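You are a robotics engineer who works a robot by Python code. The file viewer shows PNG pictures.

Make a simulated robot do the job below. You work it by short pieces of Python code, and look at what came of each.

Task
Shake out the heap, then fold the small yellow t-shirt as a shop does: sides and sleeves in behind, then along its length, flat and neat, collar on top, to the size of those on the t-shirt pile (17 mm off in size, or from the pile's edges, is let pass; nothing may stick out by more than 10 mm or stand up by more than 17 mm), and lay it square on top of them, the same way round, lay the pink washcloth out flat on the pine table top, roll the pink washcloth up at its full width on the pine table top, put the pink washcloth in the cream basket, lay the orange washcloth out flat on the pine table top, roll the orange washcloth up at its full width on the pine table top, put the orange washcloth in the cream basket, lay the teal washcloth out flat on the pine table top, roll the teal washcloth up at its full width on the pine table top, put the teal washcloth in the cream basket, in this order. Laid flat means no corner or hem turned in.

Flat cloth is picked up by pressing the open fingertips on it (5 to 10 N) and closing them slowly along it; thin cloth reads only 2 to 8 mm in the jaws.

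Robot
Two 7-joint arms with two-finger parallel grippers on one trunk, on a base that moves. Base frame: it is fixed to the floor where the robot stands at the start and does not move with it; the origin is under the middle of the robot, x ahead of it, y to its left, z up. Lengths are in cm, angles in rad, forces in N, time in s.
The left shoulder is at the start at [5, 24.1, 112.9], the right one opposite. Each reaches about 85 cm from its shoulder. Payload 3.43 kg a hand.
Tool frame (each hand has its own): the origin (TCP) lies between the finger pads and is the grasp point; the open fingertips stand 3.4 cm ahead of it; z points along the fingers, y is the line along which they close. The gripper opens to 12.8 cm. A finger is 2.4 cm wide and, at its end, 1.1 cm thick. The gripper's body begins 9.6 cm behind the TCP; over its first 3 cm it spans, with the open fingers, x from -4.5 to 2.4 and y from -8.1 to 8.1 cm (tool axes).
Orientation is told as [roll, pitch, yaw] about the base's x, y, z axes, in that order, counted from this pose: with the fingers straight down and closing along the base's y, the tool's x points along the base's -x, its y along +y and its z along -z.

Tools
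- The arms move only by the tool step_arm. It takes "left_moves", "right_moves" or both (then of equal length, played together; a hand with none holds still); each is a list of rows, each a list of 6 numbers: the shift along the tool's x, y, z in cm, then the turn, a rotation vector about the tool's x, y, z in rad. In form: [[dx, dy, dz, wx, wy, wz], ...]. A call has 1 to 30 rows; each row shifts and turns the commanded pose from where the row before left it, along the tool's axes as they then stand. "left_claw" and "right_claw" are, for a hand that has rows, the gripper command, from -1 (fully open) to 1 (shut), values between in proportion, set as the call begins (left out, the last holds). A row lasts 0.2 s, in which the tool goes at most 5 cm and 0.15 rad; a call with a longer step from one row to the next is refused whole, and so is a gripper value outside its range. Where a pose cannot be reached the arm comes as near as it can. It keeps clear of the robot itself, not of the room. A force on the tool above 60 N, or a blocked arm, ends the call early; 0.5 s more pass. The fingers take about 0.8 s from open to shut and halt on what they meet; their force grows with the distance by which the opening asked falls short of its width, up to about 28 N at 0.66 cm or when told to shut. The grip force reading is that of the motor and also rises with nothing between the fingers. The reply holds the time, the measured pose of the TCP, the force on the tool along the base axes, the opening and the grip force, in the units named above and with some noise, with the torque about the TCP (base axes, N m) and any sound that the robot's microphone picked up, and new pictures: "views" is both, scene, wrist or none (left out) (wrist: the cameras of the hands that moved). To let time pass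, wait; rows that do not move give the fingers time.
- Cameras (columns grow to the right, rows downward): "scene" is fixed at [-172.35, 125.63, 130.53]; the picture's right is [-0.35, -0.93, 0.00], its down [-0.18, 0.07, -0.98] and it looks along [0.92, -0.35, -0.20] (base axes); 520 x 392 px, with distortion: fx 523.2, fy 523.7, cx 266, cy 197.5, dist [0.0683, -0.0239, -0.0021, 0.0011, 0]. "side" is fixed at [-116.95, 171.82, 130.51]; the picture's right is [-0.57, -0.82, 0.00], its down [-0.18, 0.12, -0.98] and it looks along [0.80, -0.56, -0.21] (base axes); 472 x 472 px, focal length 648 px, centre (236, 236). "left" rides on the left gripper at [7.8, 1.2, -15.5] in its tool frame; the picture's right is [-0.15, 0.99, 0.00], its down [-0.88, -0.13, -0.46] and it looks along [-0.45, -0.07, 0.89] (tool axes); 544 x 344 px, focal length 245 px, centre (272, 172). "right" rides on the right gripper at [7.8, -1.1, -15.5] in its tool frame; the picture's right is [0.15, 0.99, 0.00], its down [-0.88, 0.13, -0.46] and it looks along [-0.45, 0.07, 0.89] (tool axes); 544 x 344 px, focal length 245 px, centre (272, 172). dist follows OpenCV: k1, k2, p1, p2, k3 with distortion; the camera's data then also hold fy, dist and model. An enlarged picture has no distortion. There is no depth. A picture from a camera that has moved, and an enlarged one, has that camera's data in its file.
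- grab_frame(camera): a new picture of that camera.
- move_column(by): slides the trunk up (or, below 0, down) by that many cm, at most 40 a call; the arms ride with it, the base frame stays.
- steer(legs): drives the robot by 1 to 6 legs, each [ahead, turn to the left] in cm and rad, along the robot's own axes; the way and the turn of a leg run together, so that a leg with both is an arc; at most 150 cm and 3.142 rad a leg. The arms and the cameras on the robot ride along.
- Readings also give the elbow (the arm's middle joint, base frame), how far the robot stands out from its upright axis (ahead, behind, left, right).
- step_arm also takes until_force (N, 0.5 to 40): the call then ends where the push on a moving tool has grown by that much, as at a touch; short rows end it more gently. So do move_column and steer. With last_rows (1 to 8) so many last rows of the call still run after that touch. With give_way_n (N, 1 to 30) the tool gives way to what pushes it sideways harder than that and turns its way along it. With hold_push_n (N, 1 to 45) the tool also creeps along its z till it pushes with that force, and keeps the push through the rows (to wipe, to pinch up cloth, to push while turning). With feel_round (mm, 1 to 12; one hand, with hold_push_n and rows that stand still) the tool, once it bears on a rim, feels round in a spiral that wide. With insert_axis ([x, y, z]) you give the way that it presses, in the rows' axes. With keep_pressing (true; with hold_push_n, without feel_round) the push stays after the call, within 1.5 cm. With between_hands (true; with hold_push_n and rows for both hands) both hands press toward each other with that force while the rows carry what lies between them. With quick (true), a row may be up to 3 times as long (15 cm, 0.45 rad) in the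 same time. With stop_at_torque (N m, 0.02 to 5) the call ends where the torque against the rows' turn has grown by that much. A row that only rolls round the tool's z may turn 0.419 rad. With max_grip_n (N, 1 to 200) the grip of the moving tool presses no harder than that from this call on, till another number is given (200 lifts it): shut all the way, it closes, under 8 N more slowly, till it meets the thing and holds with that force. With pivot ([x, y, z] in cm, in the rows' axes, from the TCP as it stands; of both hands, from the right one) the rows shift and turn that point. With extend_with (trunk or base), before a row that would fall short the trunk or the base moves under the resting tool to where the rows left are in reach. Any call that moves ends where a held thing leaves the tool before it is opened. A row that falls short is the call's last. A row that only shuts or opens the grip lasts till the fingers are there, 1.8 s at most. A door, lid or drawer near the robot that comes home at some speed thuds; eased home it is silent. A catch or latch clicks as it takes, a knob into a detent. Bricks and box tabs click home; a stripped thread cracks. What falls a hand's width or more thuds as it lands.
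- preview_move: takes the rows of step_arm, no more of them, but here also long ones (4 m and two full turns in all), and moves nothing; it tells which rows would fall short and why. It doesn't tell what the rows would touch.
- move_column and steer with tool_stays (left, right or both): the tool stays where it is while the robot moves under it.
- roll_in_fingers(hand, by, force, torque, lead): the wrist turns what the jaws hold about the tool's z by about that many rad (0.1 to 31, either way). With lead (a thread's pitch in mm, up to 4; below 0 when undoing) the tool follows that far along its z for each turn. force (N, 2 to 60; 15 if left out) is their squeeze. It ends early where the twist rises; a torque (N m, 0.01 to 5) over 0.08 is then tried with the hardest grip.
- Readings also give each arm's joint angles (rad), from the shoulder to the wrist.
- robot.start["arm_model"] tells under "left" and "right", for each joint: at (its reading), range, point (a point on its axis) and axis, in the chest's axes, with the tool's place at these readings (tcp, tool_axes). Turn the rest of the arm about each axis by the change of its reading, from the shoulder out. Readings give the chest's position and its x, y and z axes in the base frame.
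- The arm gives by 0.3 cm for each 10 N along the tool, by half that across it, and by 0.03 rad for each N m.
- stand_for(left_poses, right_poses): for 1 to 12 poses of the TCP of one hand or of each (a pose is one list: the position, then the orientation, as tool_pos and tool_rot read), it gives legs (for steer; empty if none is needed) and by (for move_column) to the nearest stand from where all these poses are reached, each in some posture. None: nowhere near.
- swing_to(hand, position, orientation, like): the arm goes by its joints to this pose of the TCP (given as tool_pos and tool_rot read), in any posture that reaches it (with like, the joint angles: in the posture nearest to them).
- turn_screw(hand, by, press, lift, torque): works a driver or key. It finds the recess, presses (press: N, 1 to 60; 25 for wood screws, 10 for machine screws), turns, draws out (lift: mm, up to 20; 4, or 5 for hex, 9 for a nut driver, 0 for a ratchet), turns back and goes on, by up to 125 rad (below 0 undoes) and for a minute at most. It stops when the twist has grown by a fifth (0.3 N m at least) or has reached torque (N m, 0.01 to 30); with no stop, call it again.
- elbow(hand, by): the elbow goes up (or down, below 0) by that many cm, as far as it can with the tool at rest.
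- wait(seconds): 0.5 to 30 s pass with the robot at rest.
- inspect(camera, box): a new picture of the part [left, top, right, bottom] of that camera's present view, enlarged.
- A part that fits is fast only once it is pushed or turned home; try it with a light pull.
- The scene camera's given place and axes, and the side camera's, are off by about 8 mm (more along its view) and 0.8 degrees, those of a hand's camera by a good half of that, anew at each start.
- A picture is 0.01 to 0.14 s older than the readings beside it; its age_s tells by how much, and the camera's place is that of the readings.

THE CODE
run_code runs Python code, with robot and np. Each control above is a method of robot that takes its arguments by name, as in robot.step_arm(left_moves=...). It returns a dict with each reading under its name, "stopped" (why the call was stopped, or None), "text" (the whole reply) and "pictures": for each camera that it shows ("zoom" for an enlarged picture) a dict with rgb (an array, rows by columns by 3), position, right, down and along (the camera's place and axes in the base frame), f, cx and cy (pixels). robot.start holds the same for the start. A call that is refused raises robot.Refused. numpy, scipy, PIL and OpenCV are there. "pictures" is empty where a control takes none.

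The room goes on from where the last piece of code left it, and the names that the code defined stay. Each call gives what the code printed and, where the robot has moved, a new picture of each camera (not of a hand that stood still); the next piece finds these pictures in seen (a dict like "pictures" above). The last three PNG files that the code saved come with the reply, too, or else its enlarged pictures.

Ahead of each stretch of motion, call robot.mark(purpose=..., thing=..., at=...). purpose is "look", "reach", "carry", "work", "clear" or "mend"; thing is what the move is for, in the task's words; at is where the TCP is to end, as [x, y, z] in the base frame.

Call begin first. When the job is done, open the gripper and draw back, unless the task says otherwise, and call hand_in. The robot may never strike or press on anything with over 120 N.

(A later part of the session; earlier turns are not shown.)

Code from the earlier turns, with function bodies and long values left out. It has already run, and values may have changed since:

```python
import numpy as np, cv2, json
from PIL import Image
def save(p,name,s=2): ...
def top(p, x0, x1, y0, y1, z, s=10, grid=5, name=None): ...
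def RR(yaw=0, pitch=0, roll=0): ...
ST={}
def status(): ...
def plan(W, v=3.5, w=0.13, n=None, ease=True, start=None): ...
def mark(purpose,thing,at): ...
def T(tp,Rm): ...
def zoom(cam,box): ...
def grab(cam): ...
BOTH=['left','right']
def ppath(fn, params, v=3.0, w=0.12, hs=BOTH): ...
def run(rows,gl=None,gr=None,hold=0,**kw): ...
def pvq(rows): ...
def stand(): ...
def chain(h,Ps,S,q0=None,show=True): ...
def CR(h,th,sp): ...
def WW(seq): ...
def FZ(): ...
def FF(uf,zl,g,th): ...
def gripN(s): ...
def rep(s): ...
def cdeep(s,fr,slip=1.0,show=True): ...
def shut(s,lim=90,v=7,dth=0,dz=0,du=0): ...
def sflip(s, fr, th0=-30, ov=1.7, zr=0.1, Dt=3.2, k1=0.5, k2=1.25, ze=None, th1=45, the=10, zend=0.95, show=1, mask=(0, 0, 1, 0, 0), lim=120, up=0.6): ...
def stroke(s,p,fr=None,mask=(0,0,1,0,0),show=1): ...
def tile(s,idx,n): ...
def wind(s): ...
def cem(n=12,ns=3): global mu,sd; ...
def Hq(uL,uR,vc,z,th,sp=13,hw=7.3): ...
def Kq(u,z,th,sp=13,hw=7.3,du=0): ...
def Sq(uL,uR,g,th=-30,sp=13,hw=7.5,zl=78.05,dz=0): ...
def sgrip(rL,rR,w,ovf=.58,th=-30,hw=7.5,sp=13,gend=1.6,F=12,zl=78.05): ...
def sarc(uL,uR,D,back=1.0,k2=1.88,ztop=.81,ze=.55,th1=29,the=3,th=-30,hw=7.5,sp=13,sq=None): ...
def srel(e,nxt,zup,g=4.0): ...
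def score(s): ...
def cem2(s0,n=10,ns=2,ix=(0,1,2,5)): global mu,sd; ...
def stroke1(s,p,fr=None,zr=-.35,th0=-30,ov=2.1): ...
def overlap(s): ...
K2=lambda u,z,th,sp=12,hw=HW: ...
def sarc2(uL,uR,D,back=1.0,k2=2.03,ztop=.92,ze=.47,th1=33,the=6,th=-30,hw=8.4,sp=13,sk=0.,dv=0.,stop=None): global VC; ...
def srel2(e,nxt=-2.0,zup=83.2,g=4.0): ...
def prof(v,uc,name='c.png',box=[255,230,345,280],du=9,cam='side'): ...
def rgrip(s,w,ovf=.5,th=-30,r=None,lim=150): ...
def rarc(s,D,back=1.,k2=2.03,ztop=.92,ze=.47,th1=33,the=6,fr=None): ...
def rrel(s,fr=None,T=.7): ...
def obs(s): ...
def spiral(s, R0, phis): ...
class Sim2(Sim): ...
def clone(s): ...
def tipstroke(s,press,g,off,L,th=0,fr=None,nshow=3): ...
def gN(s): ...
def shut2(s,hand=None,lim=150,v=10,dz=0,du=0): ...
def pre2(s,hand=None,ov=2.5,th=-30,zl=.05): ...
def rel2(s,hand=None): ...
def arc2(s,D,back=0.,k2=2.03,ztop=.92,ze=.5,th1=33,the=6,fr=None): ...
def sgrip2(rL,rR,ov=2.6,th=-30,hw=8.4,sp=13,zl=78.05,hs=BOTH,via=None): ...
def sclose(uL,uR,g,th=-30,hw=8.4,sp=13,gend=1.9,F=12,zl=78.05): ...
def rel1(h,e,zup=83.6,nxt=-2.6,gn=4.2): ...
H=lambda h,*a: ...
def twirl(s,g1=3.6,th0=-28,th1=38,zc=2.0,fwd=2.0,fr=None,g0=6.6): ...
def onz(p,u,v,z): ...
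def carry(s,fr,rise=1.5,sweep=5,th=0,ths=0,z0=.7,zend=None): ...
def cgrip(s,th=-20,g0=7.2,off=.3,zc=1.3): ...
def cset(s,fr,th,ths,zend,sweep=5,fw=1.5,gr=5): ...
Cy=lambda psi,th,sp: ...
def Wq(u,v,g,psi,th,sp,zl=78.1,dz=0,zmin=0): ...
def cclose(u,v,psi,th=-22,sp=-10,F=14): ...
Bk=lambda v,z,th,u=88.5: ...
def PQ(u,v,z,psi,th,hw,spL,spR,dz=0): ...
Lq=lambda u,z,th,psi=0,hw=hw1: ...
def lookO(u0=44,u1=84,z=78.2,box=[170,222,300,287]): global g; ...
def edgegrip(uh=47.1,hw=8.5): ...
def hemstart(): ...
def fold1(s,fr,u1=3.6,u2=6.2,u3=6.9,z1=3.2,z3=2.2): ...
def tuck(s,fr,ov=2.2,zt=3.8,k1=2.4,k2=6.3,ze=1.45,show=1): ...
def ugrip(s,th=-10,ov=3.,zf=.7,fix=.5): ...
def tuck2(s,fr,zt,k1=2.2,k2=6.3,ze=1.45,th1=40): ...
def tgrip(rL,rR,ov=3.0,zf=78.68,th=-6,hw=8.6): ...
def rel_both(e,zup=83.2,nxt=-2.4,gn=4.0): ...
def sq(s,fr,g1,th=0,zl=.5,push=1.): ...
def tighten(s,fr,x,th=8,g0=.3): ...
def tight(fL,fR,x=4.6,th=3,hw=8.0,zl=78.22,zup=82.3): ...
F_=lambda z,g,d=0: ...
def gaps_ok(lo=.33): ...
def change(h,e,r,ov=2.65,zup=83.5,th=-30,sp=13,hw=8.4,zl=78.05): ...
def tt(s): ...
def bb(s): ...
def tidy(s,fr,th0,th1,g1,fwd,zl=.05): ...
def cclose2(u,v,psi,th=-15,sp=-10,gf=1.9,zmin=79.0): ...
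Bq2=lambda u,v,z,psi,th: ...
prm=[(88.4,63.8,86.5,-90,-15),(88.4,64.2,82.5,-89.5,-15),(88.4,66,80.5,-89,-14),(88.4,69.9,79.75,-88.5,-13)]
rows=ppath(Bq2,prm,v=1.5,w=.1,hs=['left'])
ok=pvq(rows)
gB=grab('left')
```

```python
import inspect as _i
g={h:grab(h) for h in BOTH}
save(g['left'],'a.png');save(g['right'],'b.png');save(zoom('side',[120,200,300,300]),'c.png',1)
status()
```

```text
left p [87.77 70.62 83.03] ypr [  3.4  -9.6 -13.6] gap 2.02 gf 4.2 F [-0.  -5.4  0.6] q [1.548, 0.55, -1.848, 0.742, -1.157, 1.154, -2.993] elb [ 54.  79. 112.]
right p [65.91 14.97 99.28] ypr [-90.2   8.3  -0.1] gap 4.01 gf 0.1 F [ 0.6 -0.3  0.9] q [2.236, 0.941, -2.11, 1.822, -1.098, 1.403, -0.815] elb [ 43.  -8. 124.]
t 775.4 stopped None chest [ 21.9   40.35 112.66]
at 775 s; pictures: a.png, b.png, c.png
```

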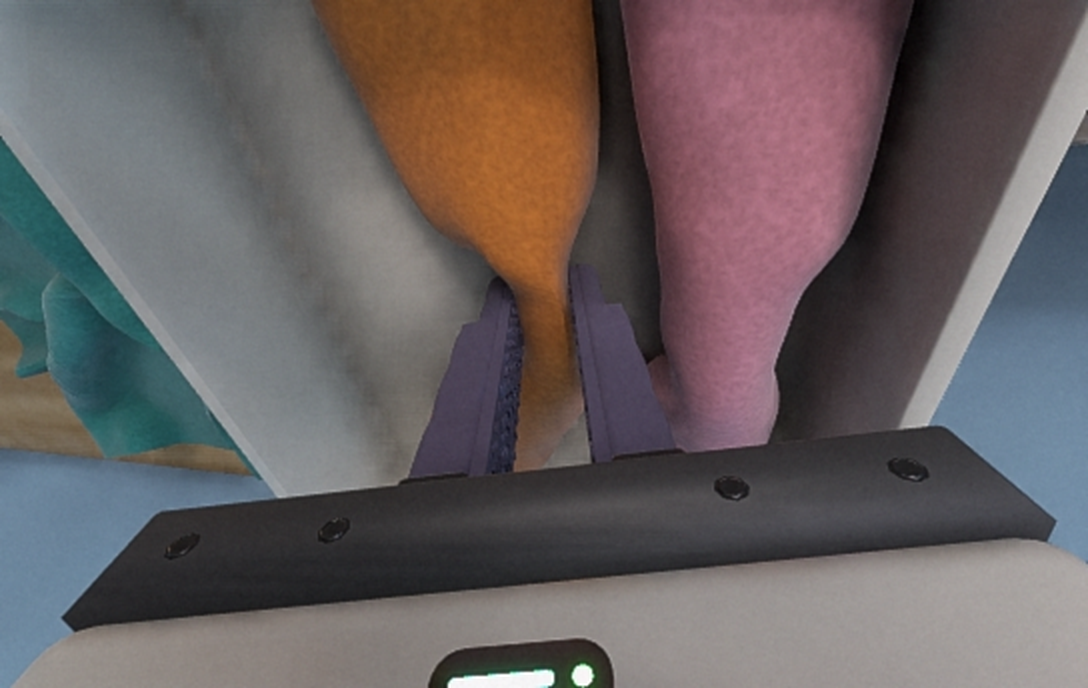

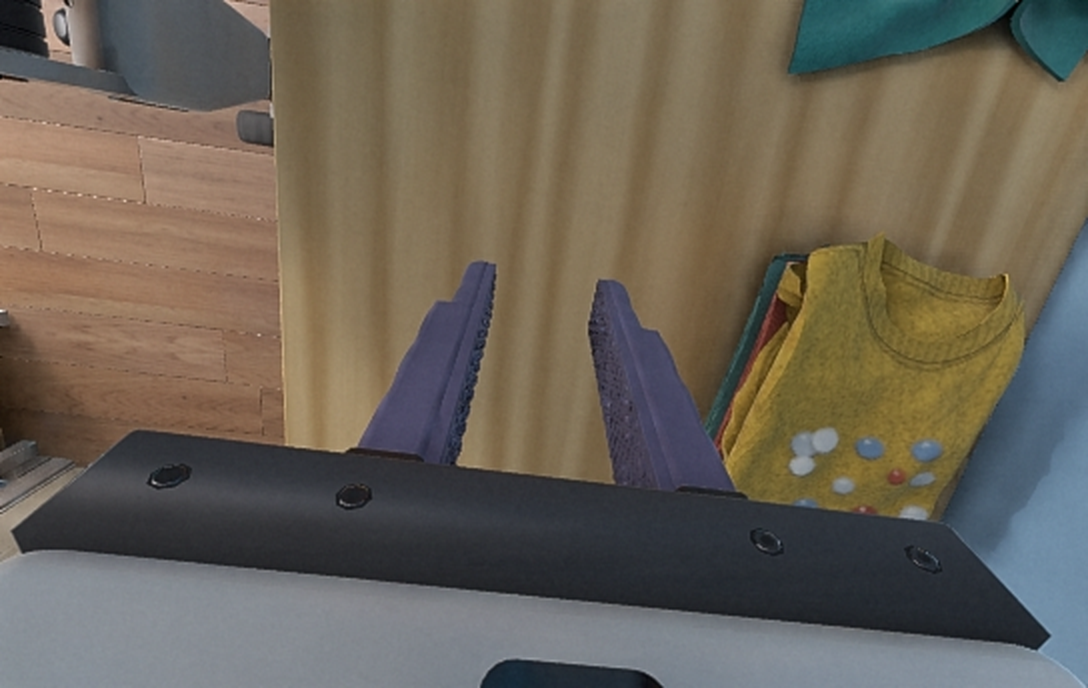

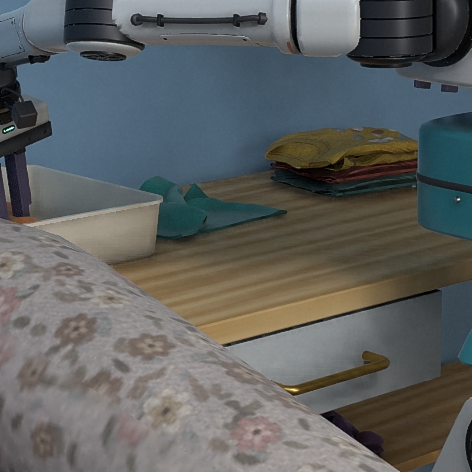

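```python
mark('clear','orange washcloth',[84,70,97])
run(plan(WW([Bq2(88.4,69.8,79.85,-88.5,-13)]),n=2,ease=False),gl=3.6,max_grip_n=200)
run(plan(WW([Bq2(88.4,69.6,80.1,-88.5,-13)]),n=2,ease=False),gl=5.0)
W={'left':[Bq2(88.3,69.6,85.0,-88,-12)['left'],T([87,68,95],Cy(-78,-2,-4))]}
rows=plan(W,v=2.6);print(pvq(rows));run(rows);status()
g=grab('left');save(g,'a.png');top(g,70,108,54,84,81,s=22,grid=2,name='b.png')
```

```text
OK
left p [86.74 68.07 98.42] ypr [11.9 -4.  -2.1] gap 5.02 gf 0.0 F [-0.4 -4.8  0.9] q [1.834, 0.382, -1.899, 0.67, -1.241, 1.545, -2.679] elb [ 56.  74. 120.]
right p [65.92 15.   99.28] ypr [-90.2   8.3  -0.1] gap 4.01 gf 0.1 F [ 0.3 -1.5  1.5] q [2.236, 0.941, -2.11, 1.822, -1.098, 1.405, -0.815] elb [ 43.  -8. 124.]
t 779.5 stopped None chest [ 21.91  40.37 112.66]
at 779 s; pictures: scene, left, side, a.png, b.png
```

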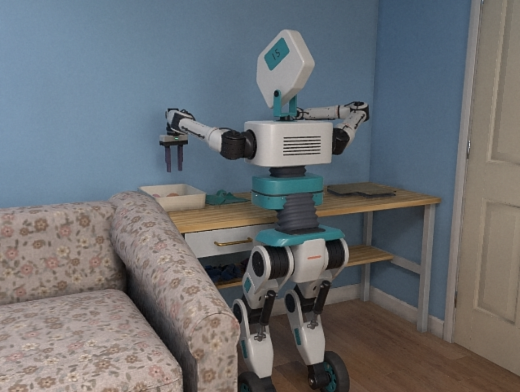

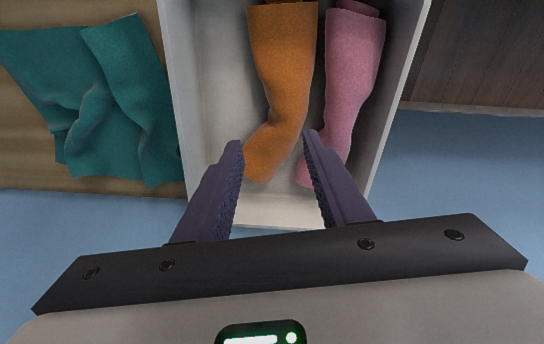

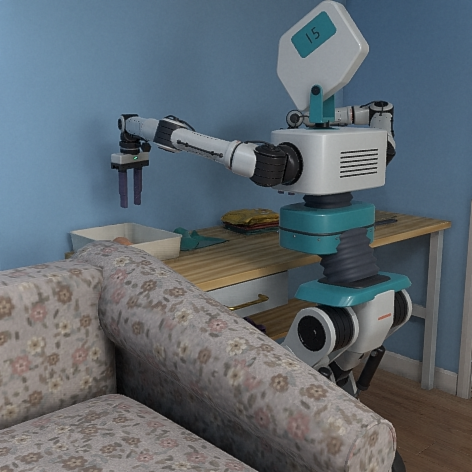

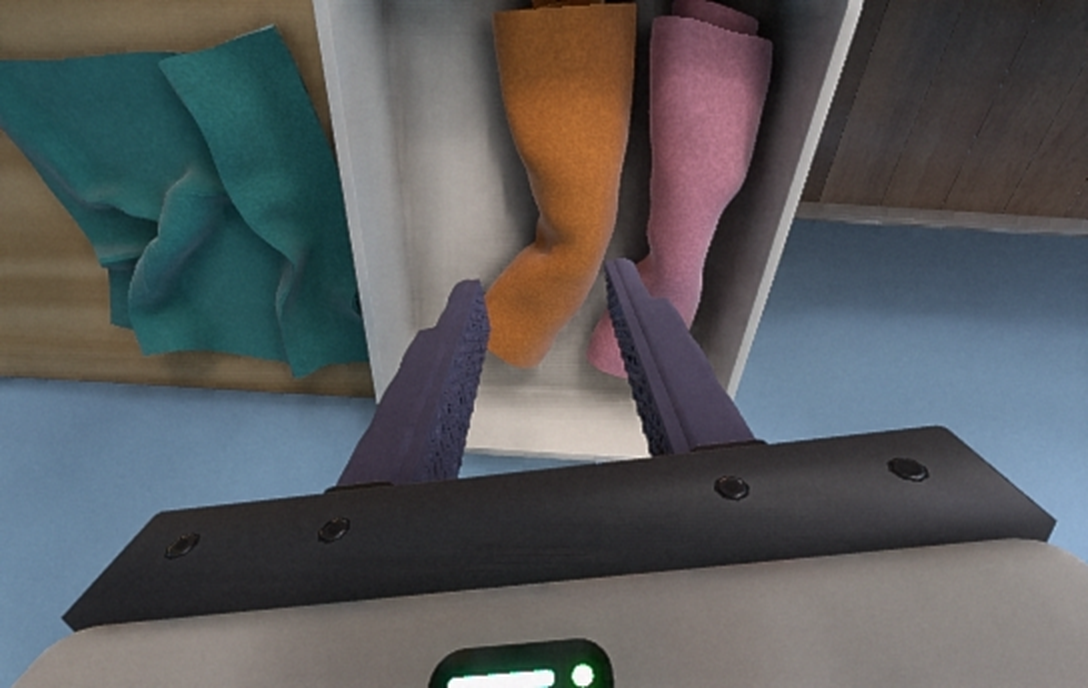

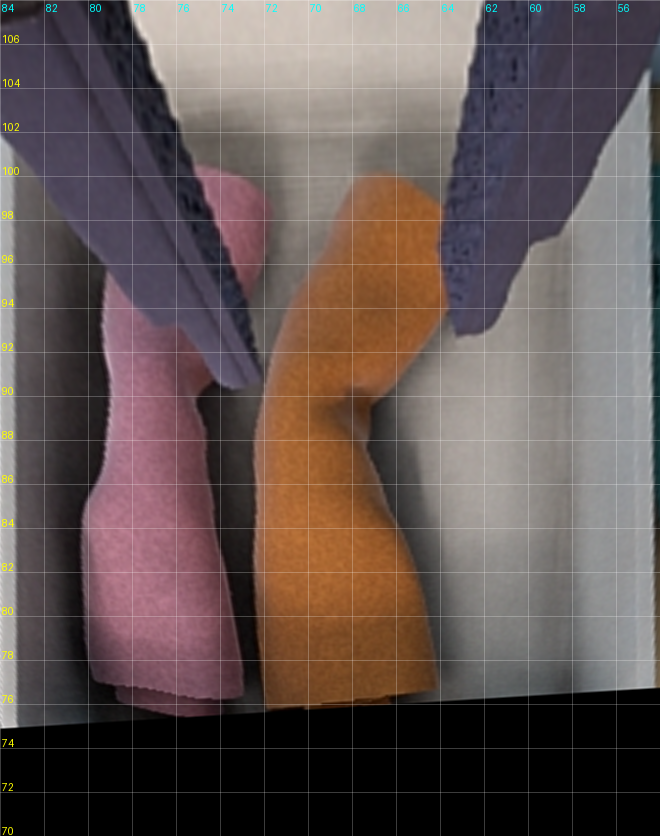

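```python
gL0=grab('left');gR0=grab('right')
top(gL0,72,108,24,58,78.5,s=24,grid=2,name='a.png')
save(zoom('left',[0,0,220,200]),'b.png',2)
save(zoom('side',[160,215,240,260]),'c.png',2)
S=stand()
q=chain('left',[T([94,60.5,88],RR(8,-20,0)),T([95.5,60,79],RR(6,-25,0)),T([96,65,79],RR(6,-25,0))],S,ST['left_joint angles'])
```

```text
l OK  [ 1.73  0.25 -1.97  0.76 -1.41  1.15 -2.5 ] elb [ 57.  70. 117.] wrist(chest) [63. 19.  1.]
l OK  [ 1.57  0.24 -2.03  0.75 -1.51  0.91 -2.44] elb [ 58.  70. 112.] wrist(chest) [62. 18. -9.]
l OK  [ 1.56  0.31 -2.01  0.73 -1.48  0.9  -2.55] elb [ 57.  72. 112.] wrist(chest) [63. 23. -9.]
at 779 s; pictures: a.png, b.png, c.png
```

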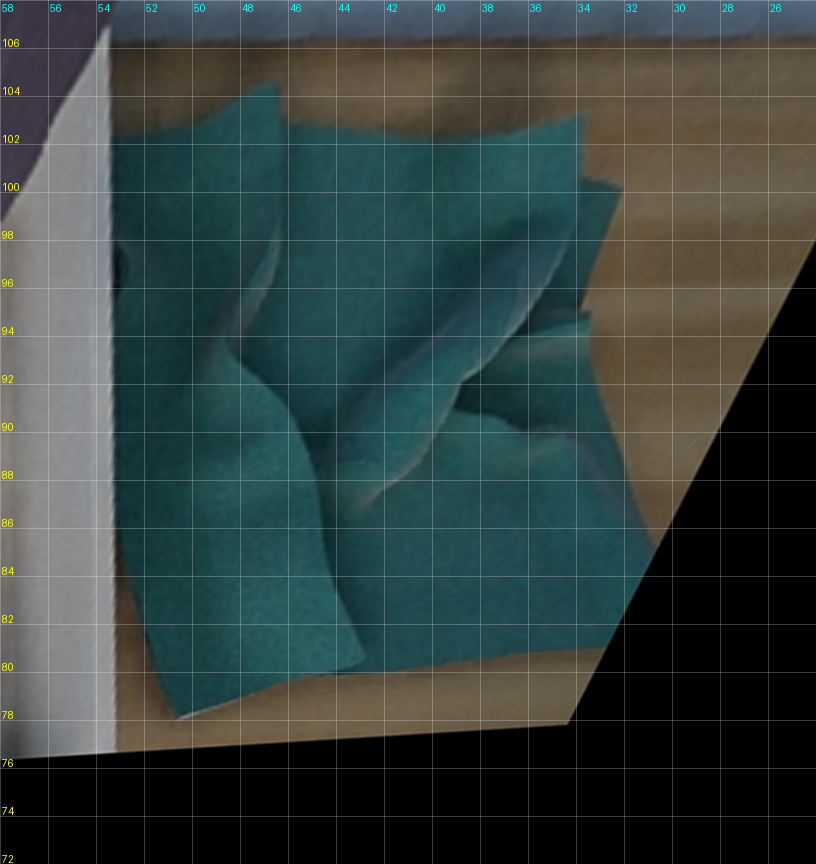

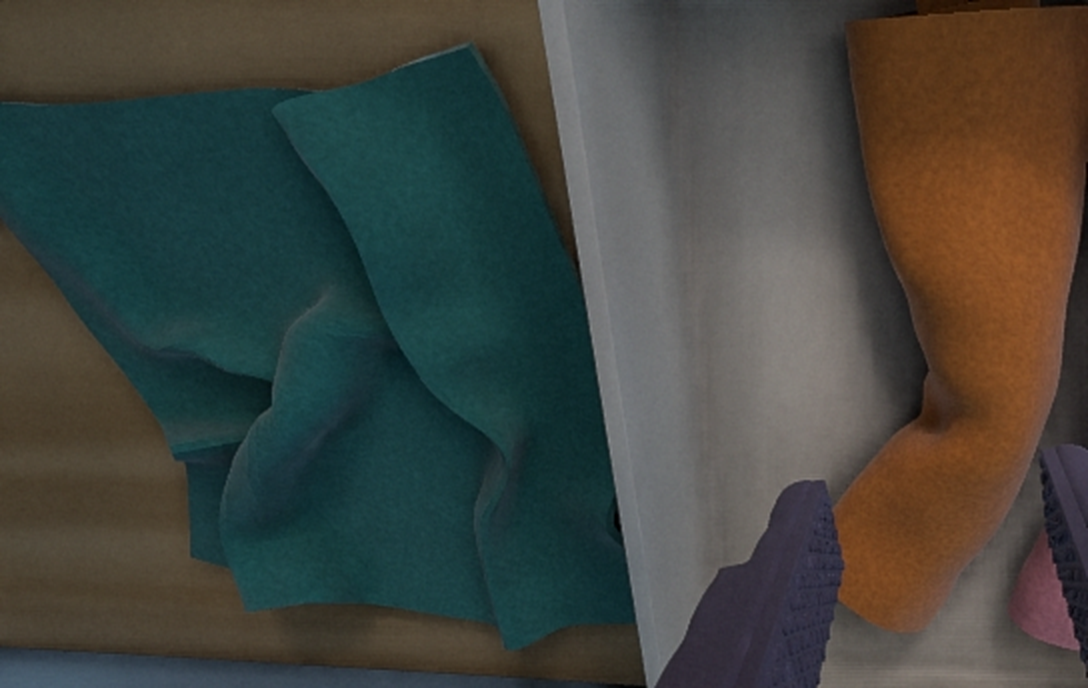

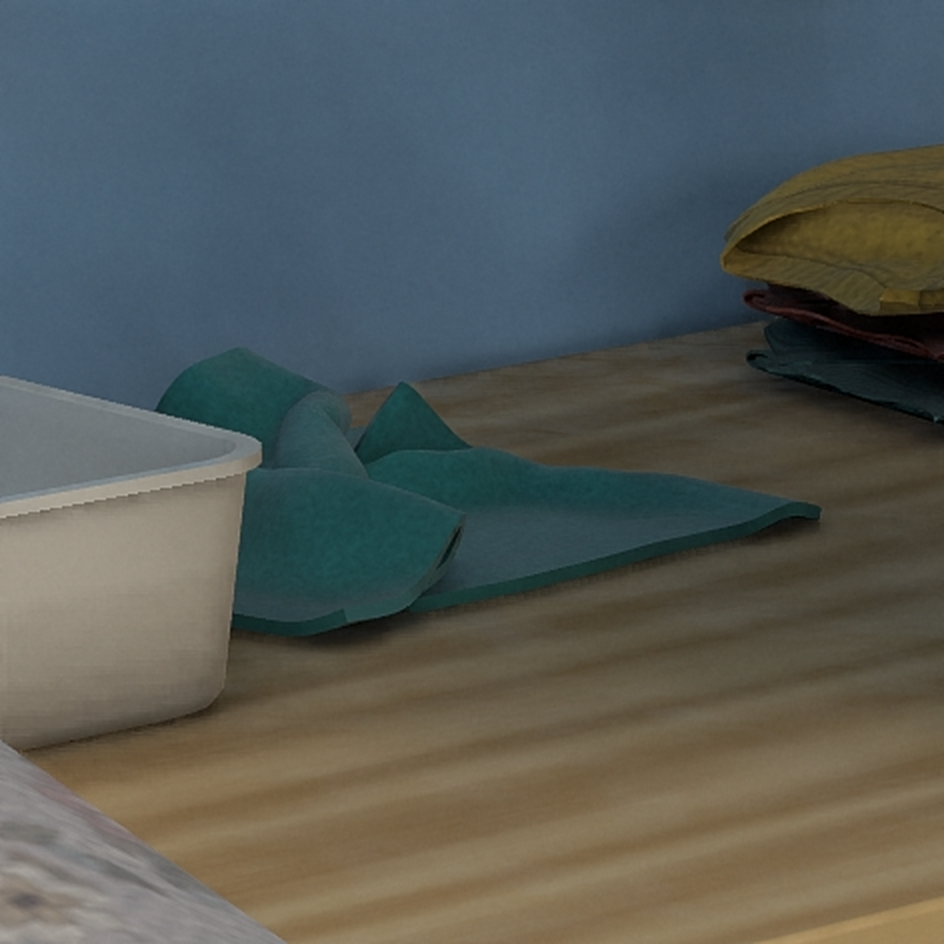

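```python
mark('mend','orange washcloth',[95,64.6,82])
W={'left':[T([94,60.8,88],RR(8,-20,0)),T([95.5,60.0,81.5],RR(6,-25,0)),T([95.8,60.1,79.0],RR(6,-25,0))]}
rows=plan(W,v=2.4);print(pvq(rows));run(rows,gl=0.2);print(ST['left_ft_force'])
save(grab('left'),'a.png')
```

```text
OK
[0.4, -5.5, 2.8]
at 782 s; pictures: scene, left, side, a.png
```

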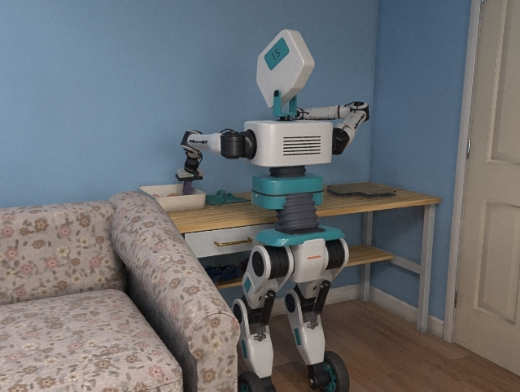

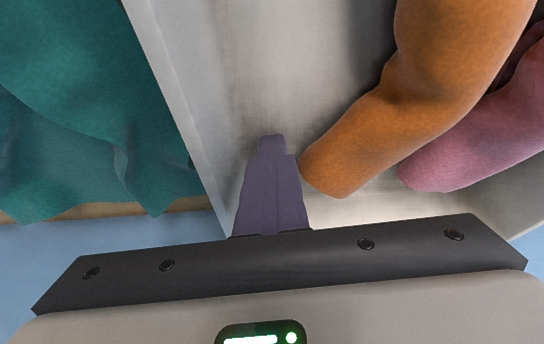

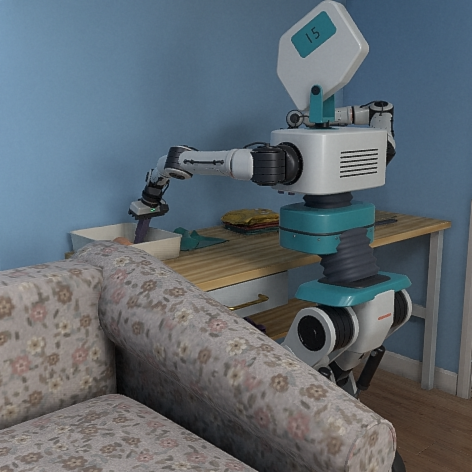

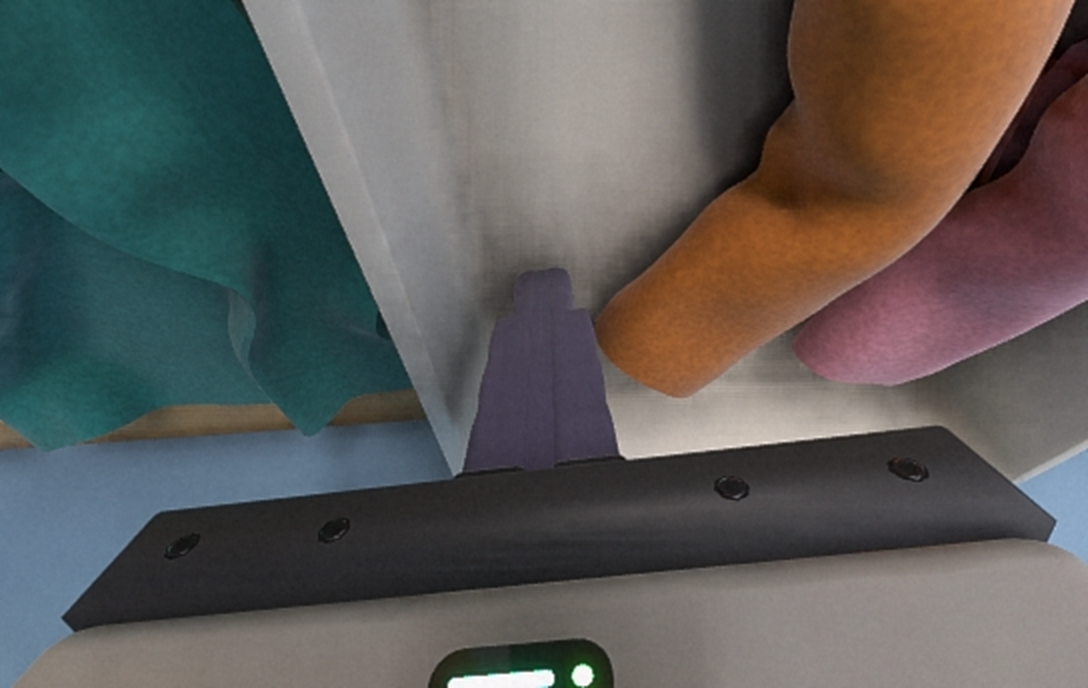

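```python
W={'left':[T([96.7,62.0,79.0],RR(6,-26,0)),T([97.4,65.2,79.0],RR(7,-27,0))]}
rows=plan(W,v=1.0);print(pvq(rows));run(rows);print(ST['left_ft_force'])
g=grab('left');save(g,'a.png');top(g,80,108,54,84,81,s=22,grid=2,name='b.png')
```

```text
OK
[0.6, -5.8, 0.5]
at 784 s; pictures: scene, left, side, a.png, b.png
```

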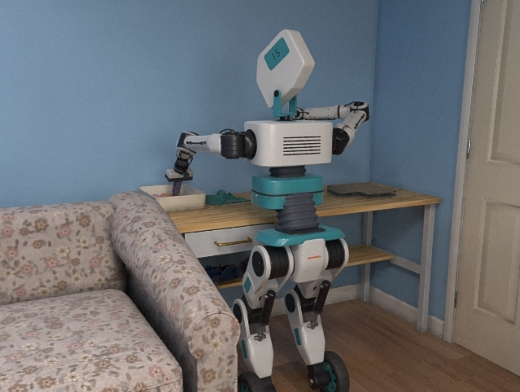

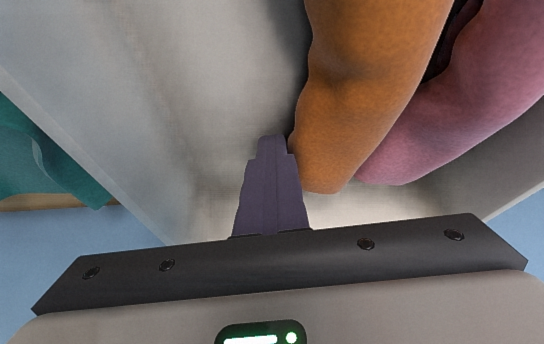

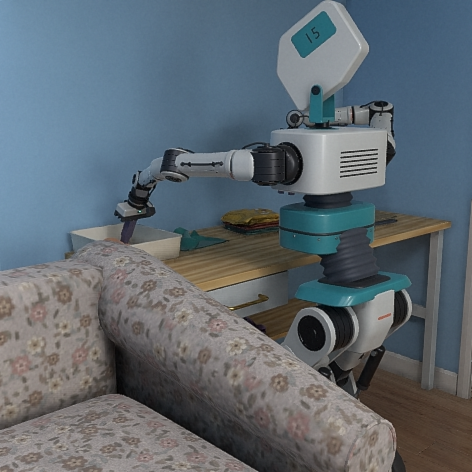

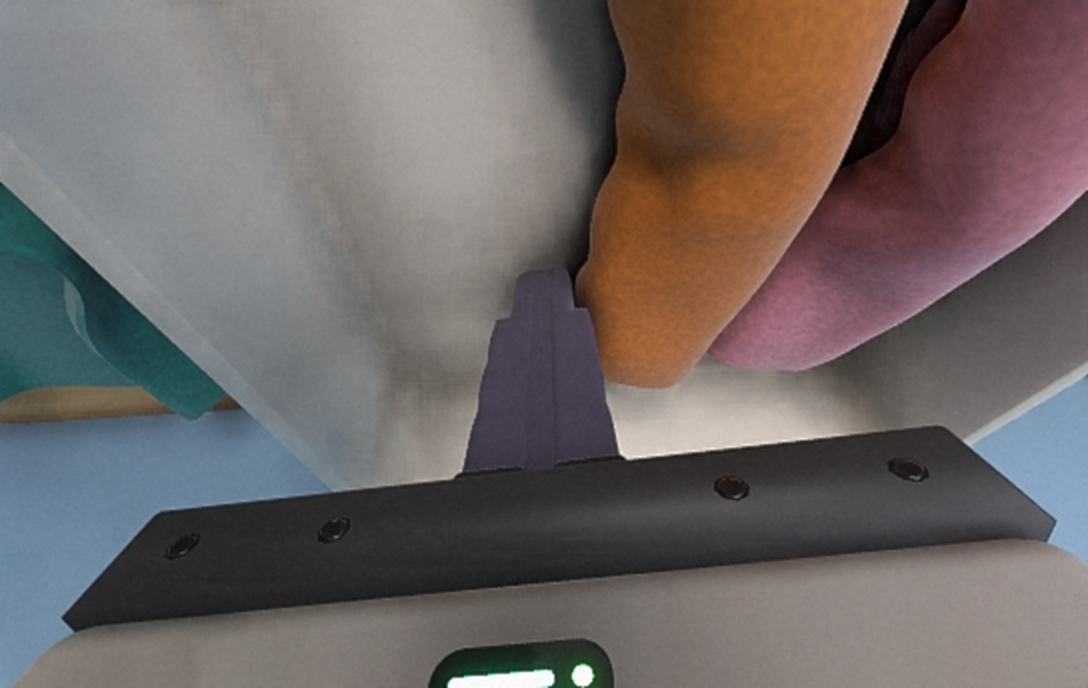

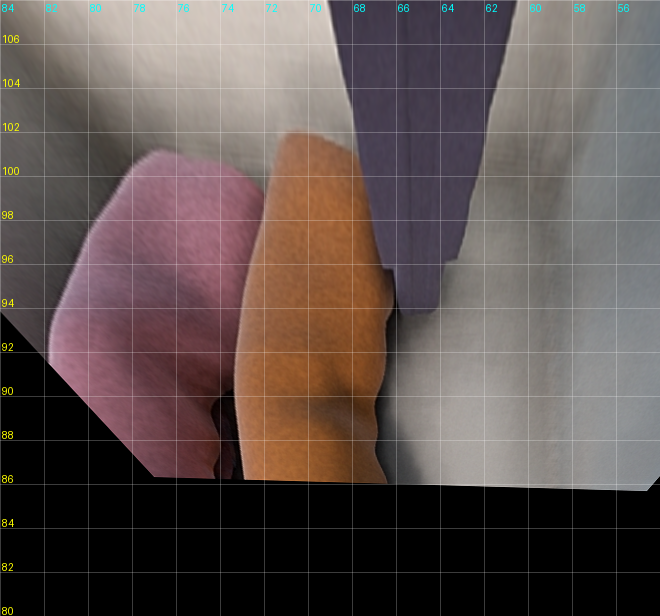

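```python
import linecache
S=stand()
P1={'left':T([82,50,78.5],CR('left',-6,12)),'right':T([84.3,32.8,78.5],CR('right',-6,12))}
qq={}
qq['left']=chain('left',[T([95,63,90],RR(15,-22,0)),T([86,54,92],RR(55,-10,0)),P1['left']],S,ST['left_joint angles'])
qq['right']=chain('right',[P1['right']],S,ST['right_joint angles'])
path=[(78,38,92,5,-15,13,8,8),(72,40,104,20,-25,14,4,2),(66,46,104,60,-25,14,2,-5),(64.5,52,103,90,-25,14,0,-10),(64.5,46,95,90,-22,14,0,-10),(64.5,35,84,90,-5,14,0,-10),(64.5,31,80.5,90,8,14,0,-10),(64.5,30.5,78.6,90,0,14,0,-10)]
for ub in (15,18,21.9):
    print('== base',ub)
    for h in BOTH: chain(h,[PQ(*p)[h] for p in path],(ub,S[1],S[2],0),qq[h])
```

```text
l OK  [ 1.76  0.26 -2.    0.72 -1.42  1.17 -2.41] elb [ 57.  71. 117.] wrist(chest) [63. 20.  2.]
l OK  [ 1.82  0.08 -2.    0.72 -1.28  1.5  -1.59] elb [ 57.  65. 120.] wrist(chest) [61. 10.  6.]
l OK  [ 1.64  0.35 -1.98  1.13 -1.24  1.03 -0.89] elb [ 57.  73. 114.] wrist(chest) [57. 15. -8.]
r OK  [ 1.64  0.21 -2.05  0.93 -1.11  1.04 -0.98] elb [ 58.  11. 114.] wrist(chest) [ 60. -13.  -8.]
== base 15
l OK  [ 1.93  0.38 -1.99  1.3  -1.3   1.13 -0.65] elb [ 48.  74. 122.] wrist(chest) [55. 14.  5.]
l OK  [ 2.34  0.47 -2.02  1.78 -1.35  1.31 -0.04] elb [ 41.  77. 132.] wrist(chest) [41. 11. 16.]
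l OK  [ 2.52  0.27 -2.01  1.94 -1.05  1.53  0.83] elb [ 38.  71. 137.] wrist(chest) [32.  3. 16.]
l OK  [ 2.5   0.13 -2.09  1.78 -0.81  1.61  1.23] elb [ 39.  67. 137.] wrist(chest) [36.  0. 15.]
l OK  [ 2.35 -0.04 -2.1   1.74 -0.86  1.43  1.36] elb [ 43.  62. 134.] wrist(chest) [35. -4.  7.]
l OK  [ 2.1  -0.17 -2.13  1.66 -1.    1.05  1.49] elb [ 47.  58. 127.] wrist(chest) [36. -8. -2.]
l OK  [ 2.03 -0.13 -2.18  1.72 -1.1   0.76  1.53] elb [ 48.  59. 125.] wrist(chest) [36. -6. -5.]
l OK  [ 1.96 -0.26 -2.17  1.56 -1.09  0.93  1.53] elb [ 48.  55. 123.] wrist(chest) [ 36. -10.  -7.]
r OK  [ 1.92  0.44 -2.05  1.18 -1.16  1.12 -1.05] elb [ 47.   5. 122.] wrist(chest) [ 58. -20.   5.]
r OK  [ 2.16  0.52 -1.99  1.39 -1.21  1.16 -1.13] elb [ 44.   2. 128.] wrist(chest) [ 51. -18.  16.]
r OK  [ 2.    0.25 -1.82  1.06 -1.12  1.21 -1.82] elb [ 48.  11. 125.] wrist(chest) [ 55. -10.  16.]
r OK  [ 1.85 -0.25 -1.68  0.33 -1.06  1.38 -2.51] elb [ 48.  26. 121.] wrist(chest) [59.  0. 14.]
r OK  [ 1.78  0.04 -1.78  0.8  -1.12  1.19 -2.39] elb [ 50.  17. 119.] wrist(chest) [59. -4.  7.]
r OK  [ 1.71  0.12 -1.97  0.93 -1.28  1.17 -2.38] elb [ 51.  14. 116.] wrist(chest) [59. -8. -2.]
r OK  [ 1.68  0.03 -2.09  0.85 -1.37  1.23 -2.36] elb [ 51.  17. 115.] wrist(chest) [59. -6. -6.]
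r OK  [ 1.65  0.15 -2.05  0.94 -1.34  1.11 -2.38] elb [ 51.  13. 114.] wrist(chest) [ 59. -10.  -7.]
== base 18
l OK  [ 1.97  0.44 -2.01  1.46 -1.33  1.11 -0.55] elb [ 50.  76. 123.] wrist(chest) [52. 14.  5.]
l OK  [ 2.38  0.5  -2.01  1.9  -1.34  1.32  0.03] elb [ 43.  78. 132.] wrist(chest) [38. 11. 16.]
l OK  [ 2.56  0.28 -1.98  2.02 -1.    1.52  0.9 ] elb [ 40.  71. 138.] wrist(chest) [29.  3. 16.]
l OK  [ 2.55  0.14 -2.06  1.88 -0.76  1.58  1.29] elb [ 41.  67. 138.] wrist(chest) [33.  0. 15.]
l OK  [ 2.41 -0.05 -2.09  1.83 -0.8   1.38  1.41] elb [ 44.  61. 135.] wrist(chest) [33. -4.  7.]
l OK  [ 2.17 -0.19 -2.13  1.75 -0.97  0.99  1.56] elb [ 49.  57. 129.] wrist(chest) [33. -8. -2.]
l OK  [ 2.1  -0.18 -2.2   1.81 -1.09  0.68  1.62] elb [ 50.  57. 127.] wrist(chest) [33. -6. -5.]
l OK  [ 2.01 -0.28 -2.17  1.65 -1.09  0.88  1.63] elb [ 50.  54. 124.] wrist(chest) [ 33. -10.  -7.]
r OK  [ 1.98  0.51 -2.08  1.36 -1.2   1.08 -0.95] elb [ 49.   3. 123.] wrist(chest) [ 55. -20.   5.]
r OK  [ 2.22  0.58 -2.01  1.54 -1.23  1.15 -1.05] elb [ 45.   1. 128.] wrist(chest) [ 48. -18.  16.]
r OK  [ 2.05  0.32 -1.83  1.25 -1.13  1.18 -1.72] elb [ 50.   8. 126.] wrist(chest) [ 52. -10.  16.]
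r OK  [ 1.9  -0.07 -1.7   0.75 -1.07  1.27 -2.3 ] elb [ 52.  20. 122.] wrist(chest) [56.  0. 14.]
r OK  [ 1.82  0.13 -1.79  1.04 -1.15  1.14 -2.26] elb [ 53.  14. 120.] wrist(chest) [56. -4.  7.]
r OK  [ 1.76  0.2  -1.99  1.14 -1.32  1.13 -2.25] elb [ 53.  12. 118.] wrist(chest) [56. -8. -2.]
r OK  [ 1.74  0.11 -2.11  1.08 -1.4   1.2  -2.22] elb [ 54.  15. 117.] wrist(chest) [56. -6. -6.]
r OK  [ 1.7   0.23 -2.08  1.16 -1.39  1.08 -2.25] elb [ 53.  11. 116.] wrist(chest) [ 56. -10.  -7.]
== base 21.9
l OK  [ 2.03  0.5  -2.03  1.65 -1.37  1.09 -0.43] elb [ 52.  78. 124.] wrist(chest) [48. 14.  5.]
l OK  [ 2.44  0.54 -1.98  2.03 -1.32  1.33  0.12] elb [ 45.  79. 133.] wrist(chest) [34. 11. 16.]
l OK  [ 2.62  0.29 -1.92  2.12 -0.93  1.51  0.98] elb [ 43.  72. 139.] wrist(chest) [25.  3. 16.]
l OK  [ 2.62  0.15 -2.02  1.99 -0.69  1.54  1.36] elb [ 43.  67. 139.] wrist(chest) [29.  0. 15.]
l OK  [ 2.5  -0.07 -2.06  1.94 -0.73  1.31  1.47] elb [ 46.  60. 137.] wrist(chest) [29. -4.  7.]
l OK  [ 2.25 -0.24 -2.12  1.86 -0.92  0.9   1.64] elb [ 51.  55. 131.] wrist(chest) [29. -8. -2.]
l OK  [ 2.2  -0.25 -2.2   1.92 -1.08  0.58  1.74] elb [ 52.  55. 129.] wrist(chest) [29. -6. -5.]
l OK  [ 2.05 -0.31 -2.14  1.76 -1.13  0.84  1.76] elb [ 53.  53. 125.] wrist(chest) [ 29. -10.  -7.]
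r OK  [ 2.05  0.59 -2.11  1.56 -1.24  1.05 -0.83] elb [ 51.   1. 124.] wrist(chest) [ 51. -20.   5.]
r OK  [ 2.29  0.64 -2.02  1.72 -1.24  1.14 -0.95] elb [ 47.  -1. 129.] wrist(chest) [ 44. -18.  16.]
r OK  [ 2.11  0.39 -1.85  1.45 -1.15  1.14 -1.59] elb [ 52.   6. 127.] wrist(chest) [ 49. -10.  16.]
r OK  [ 1.95  0.04 -1.72  1.05 -1.09  1.19 -2.13] elb [ 56.  17. 124.] wrist(chest) [52.  0. 14.]
r OK  [ 1.87  0.21 -1.81  1.28 -1.18  1.08 -2.11] elb [ 56.  12. 121.] wrist(chest) [52. -4.  7.]
r OK  [ 1.82  0.27 -2.03  1.37 -1.36  1.09 -2.1 ] elb [ 57.  10. 119.] wrist(chest) [52. -8. -2.]
r OK  [ 1.8   0.17 -2.14  1.31 -1.43  1.17 -2.06] elb [ 57.  13. 119.] wrist(chest) [52. -6. -6.]
r OK  [ 1.76  0.29 -2.12  1.38 -1.44  1.04 -2.09] elb [ 57.   9. 117.] wrist(chest) [ 52. -10.  -8.]
at 784 s; pictures: none, as the robot has not moved
```

```python
mark('clear','orange washcloth',[94.5,64,91])
run(plan({'left':[T([97.1,64.3,79.6],RR(7,-27,0)),T([96,63.8,87.5],RR(9,-23,0))]},v=2.4,ease=False))
mark('reach','teal washcloth',[81.3,50.7,87.5])
W={'left':[T([92,60,91.5],RR(25,-16,0)),T([85,53,90],RR(65,-8,-6)),T([81.6,50,84.5],CR('left',-6,12))],
   'right':[T([70,19,95],CR('right',-2,9)),T([79,28,90],CR('right',-5,11)),T([84,32.8,84.5],CR('right',-6,12))]}
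rows=plan(W,v=3.2,w=.14);print(pvq(rows))
if pvq(rows)=='OK':
    run(rows,gl=3.8,gr=3.8);status()
    g={h:grab(h) for h in BOTH};ims=[]
    for h in BOTH:
        top(g[h],74,100,26,57,78.4,s=22,grid=2,name='b.png');ims.append(np.array(Image.open('b.png')))
    Image.fromarray(np.clip(np.hstack(ims)*1.4,0,255).astype(np.uint8)).save('b.png')
    save(g['left'],'a.png');save(g['right'],'c.png')
```

```text
OK
left p [81.34 50.6  87.75] ypr [89.2 12.  -6. ] gap 3.8 gf 0.0 F [ 0.4 -2.9  2.4] q [1.766, 0.365, -1.998, 1.185, -1.164, 1.103, -0.867] elb [ 56.  74. 118.]
right p [83.66 32.02 87.75] ypr [-88.9  12.    6. ] gap 3.8 gf 0.0 F [-1.4 -1.2  1.7] q [1.751, 0.243, -2.035, 0.997, -1.073, 1.119, -0.953] elb [ 57.  10. 117.]
t 788.1 stopped None chest [ 21.9   40.34 112.7 ]
at 788 s; pictures: scene, right, left, side, b.png, a.png, c.png
```

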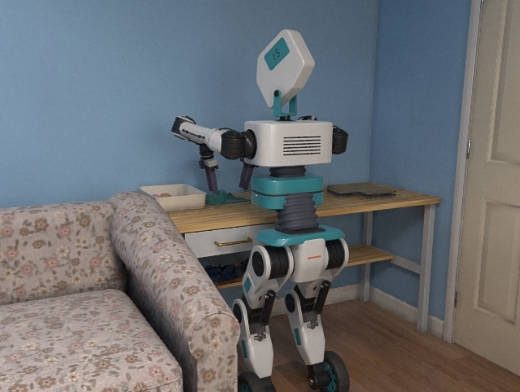

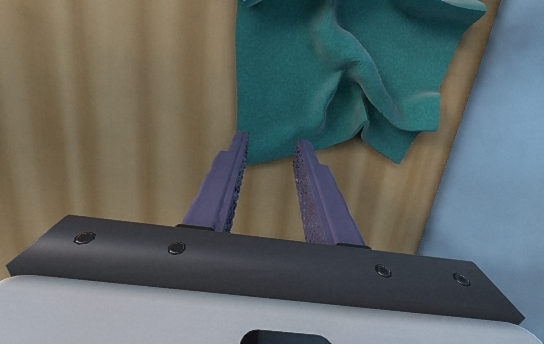

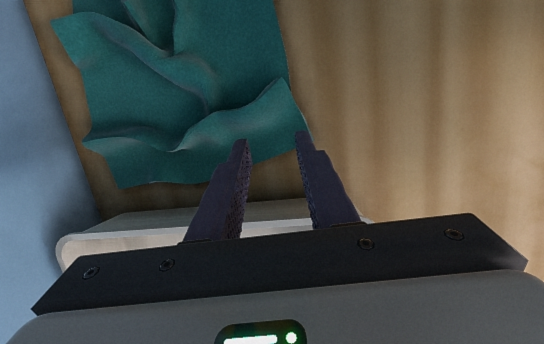

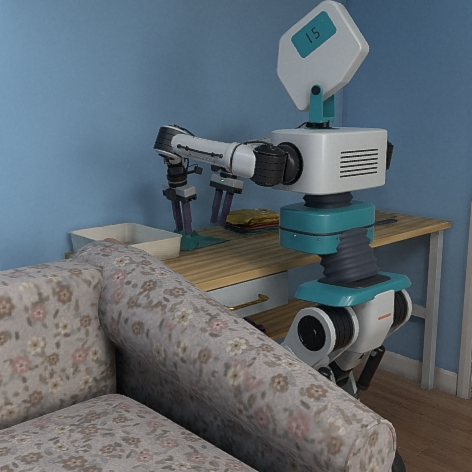

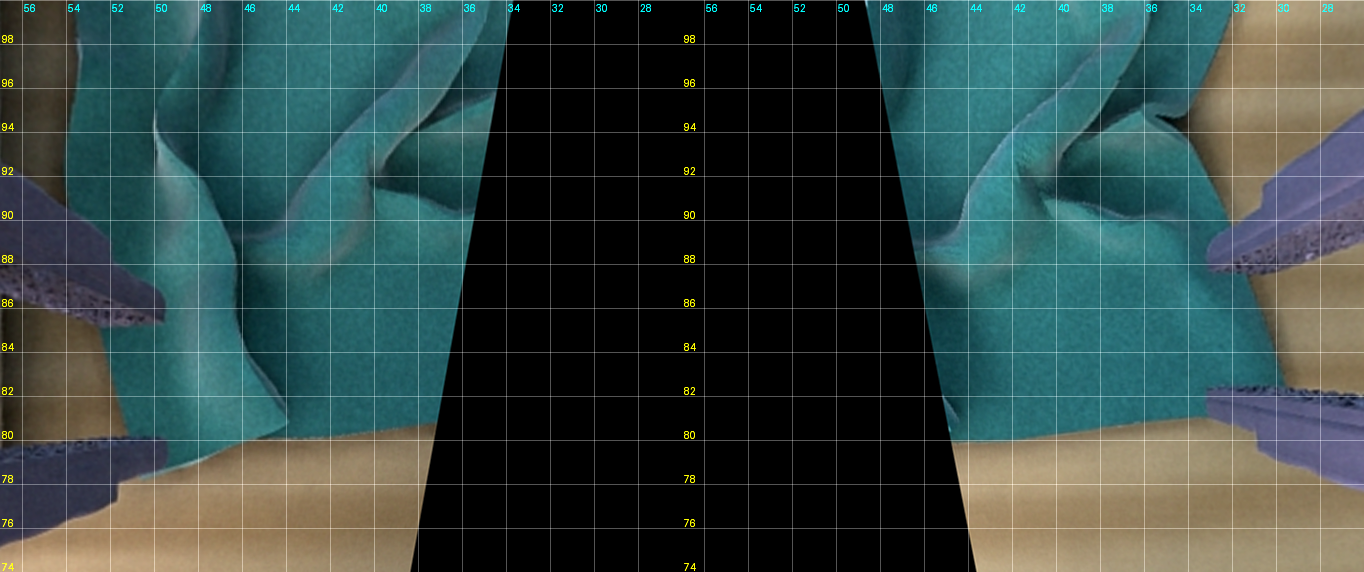

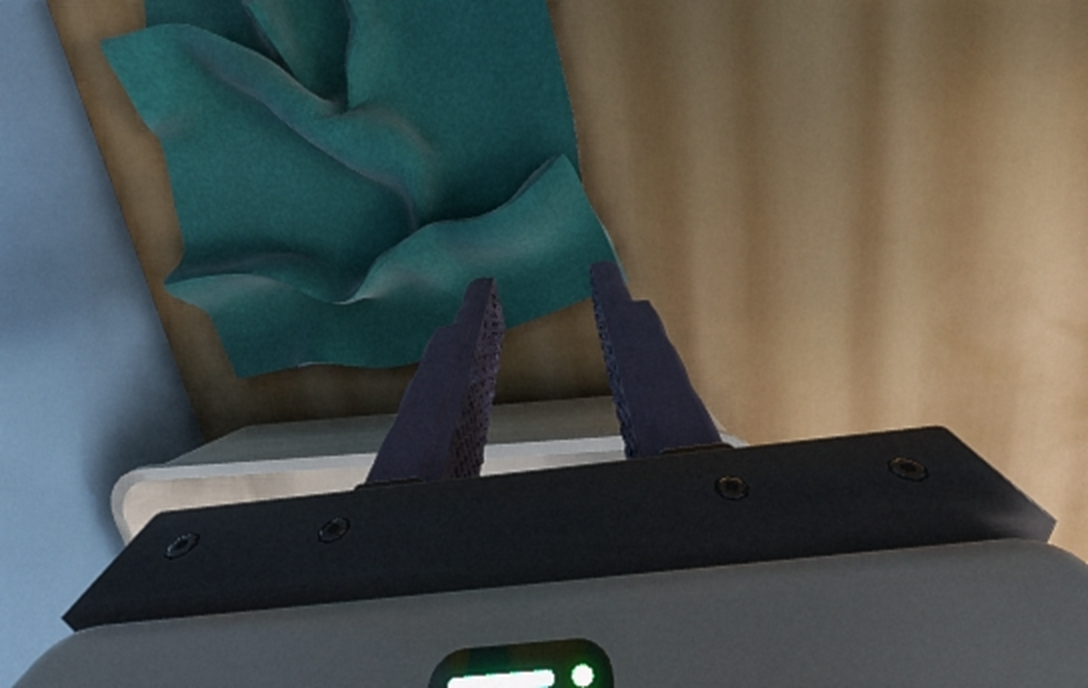

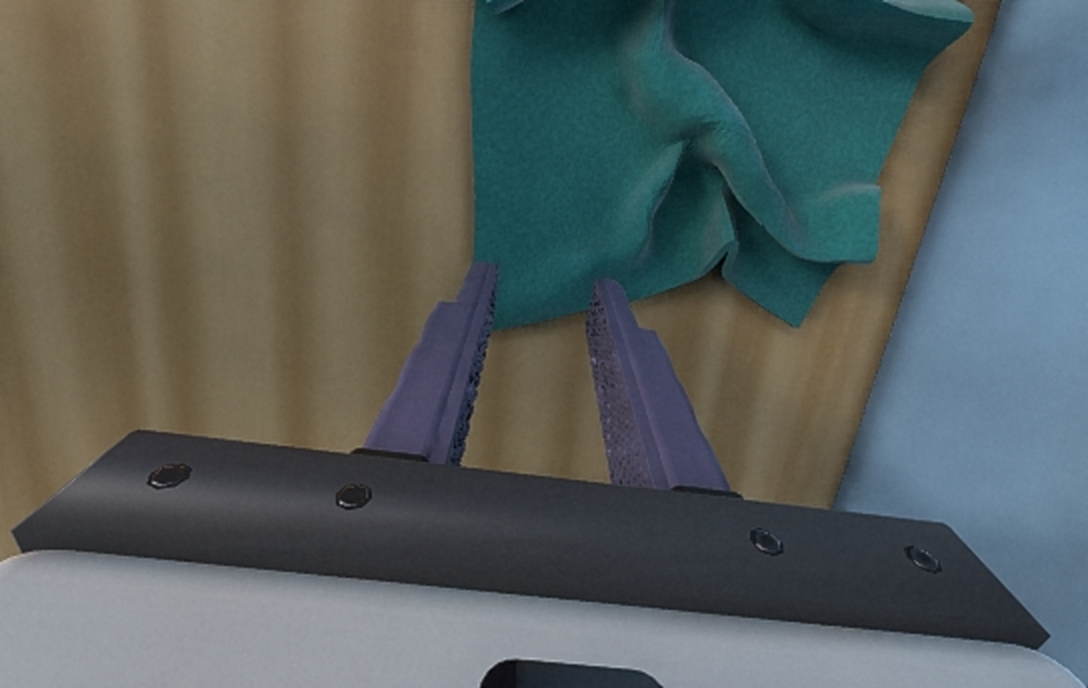

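```python
zs=zoom('side',[172,230,232,262]);save(np.clip(zs['rgb']*1.5,0,255),'a.png',2)
top(zs,74,90,26,57,78.2,s=30,grid=2,name='b.png')
zr=zoom('right',[200,0,300,50]);save(np.clip(zr['rgb']*1.5,0,255),'c.png',2)
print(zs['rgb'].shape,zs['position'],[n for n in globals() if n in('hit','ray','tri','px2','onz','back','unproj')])
```

```text
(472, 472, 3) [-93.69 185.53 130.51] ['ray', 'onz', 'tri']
at 788 s; pictures: a.png, b.png, c.png
```

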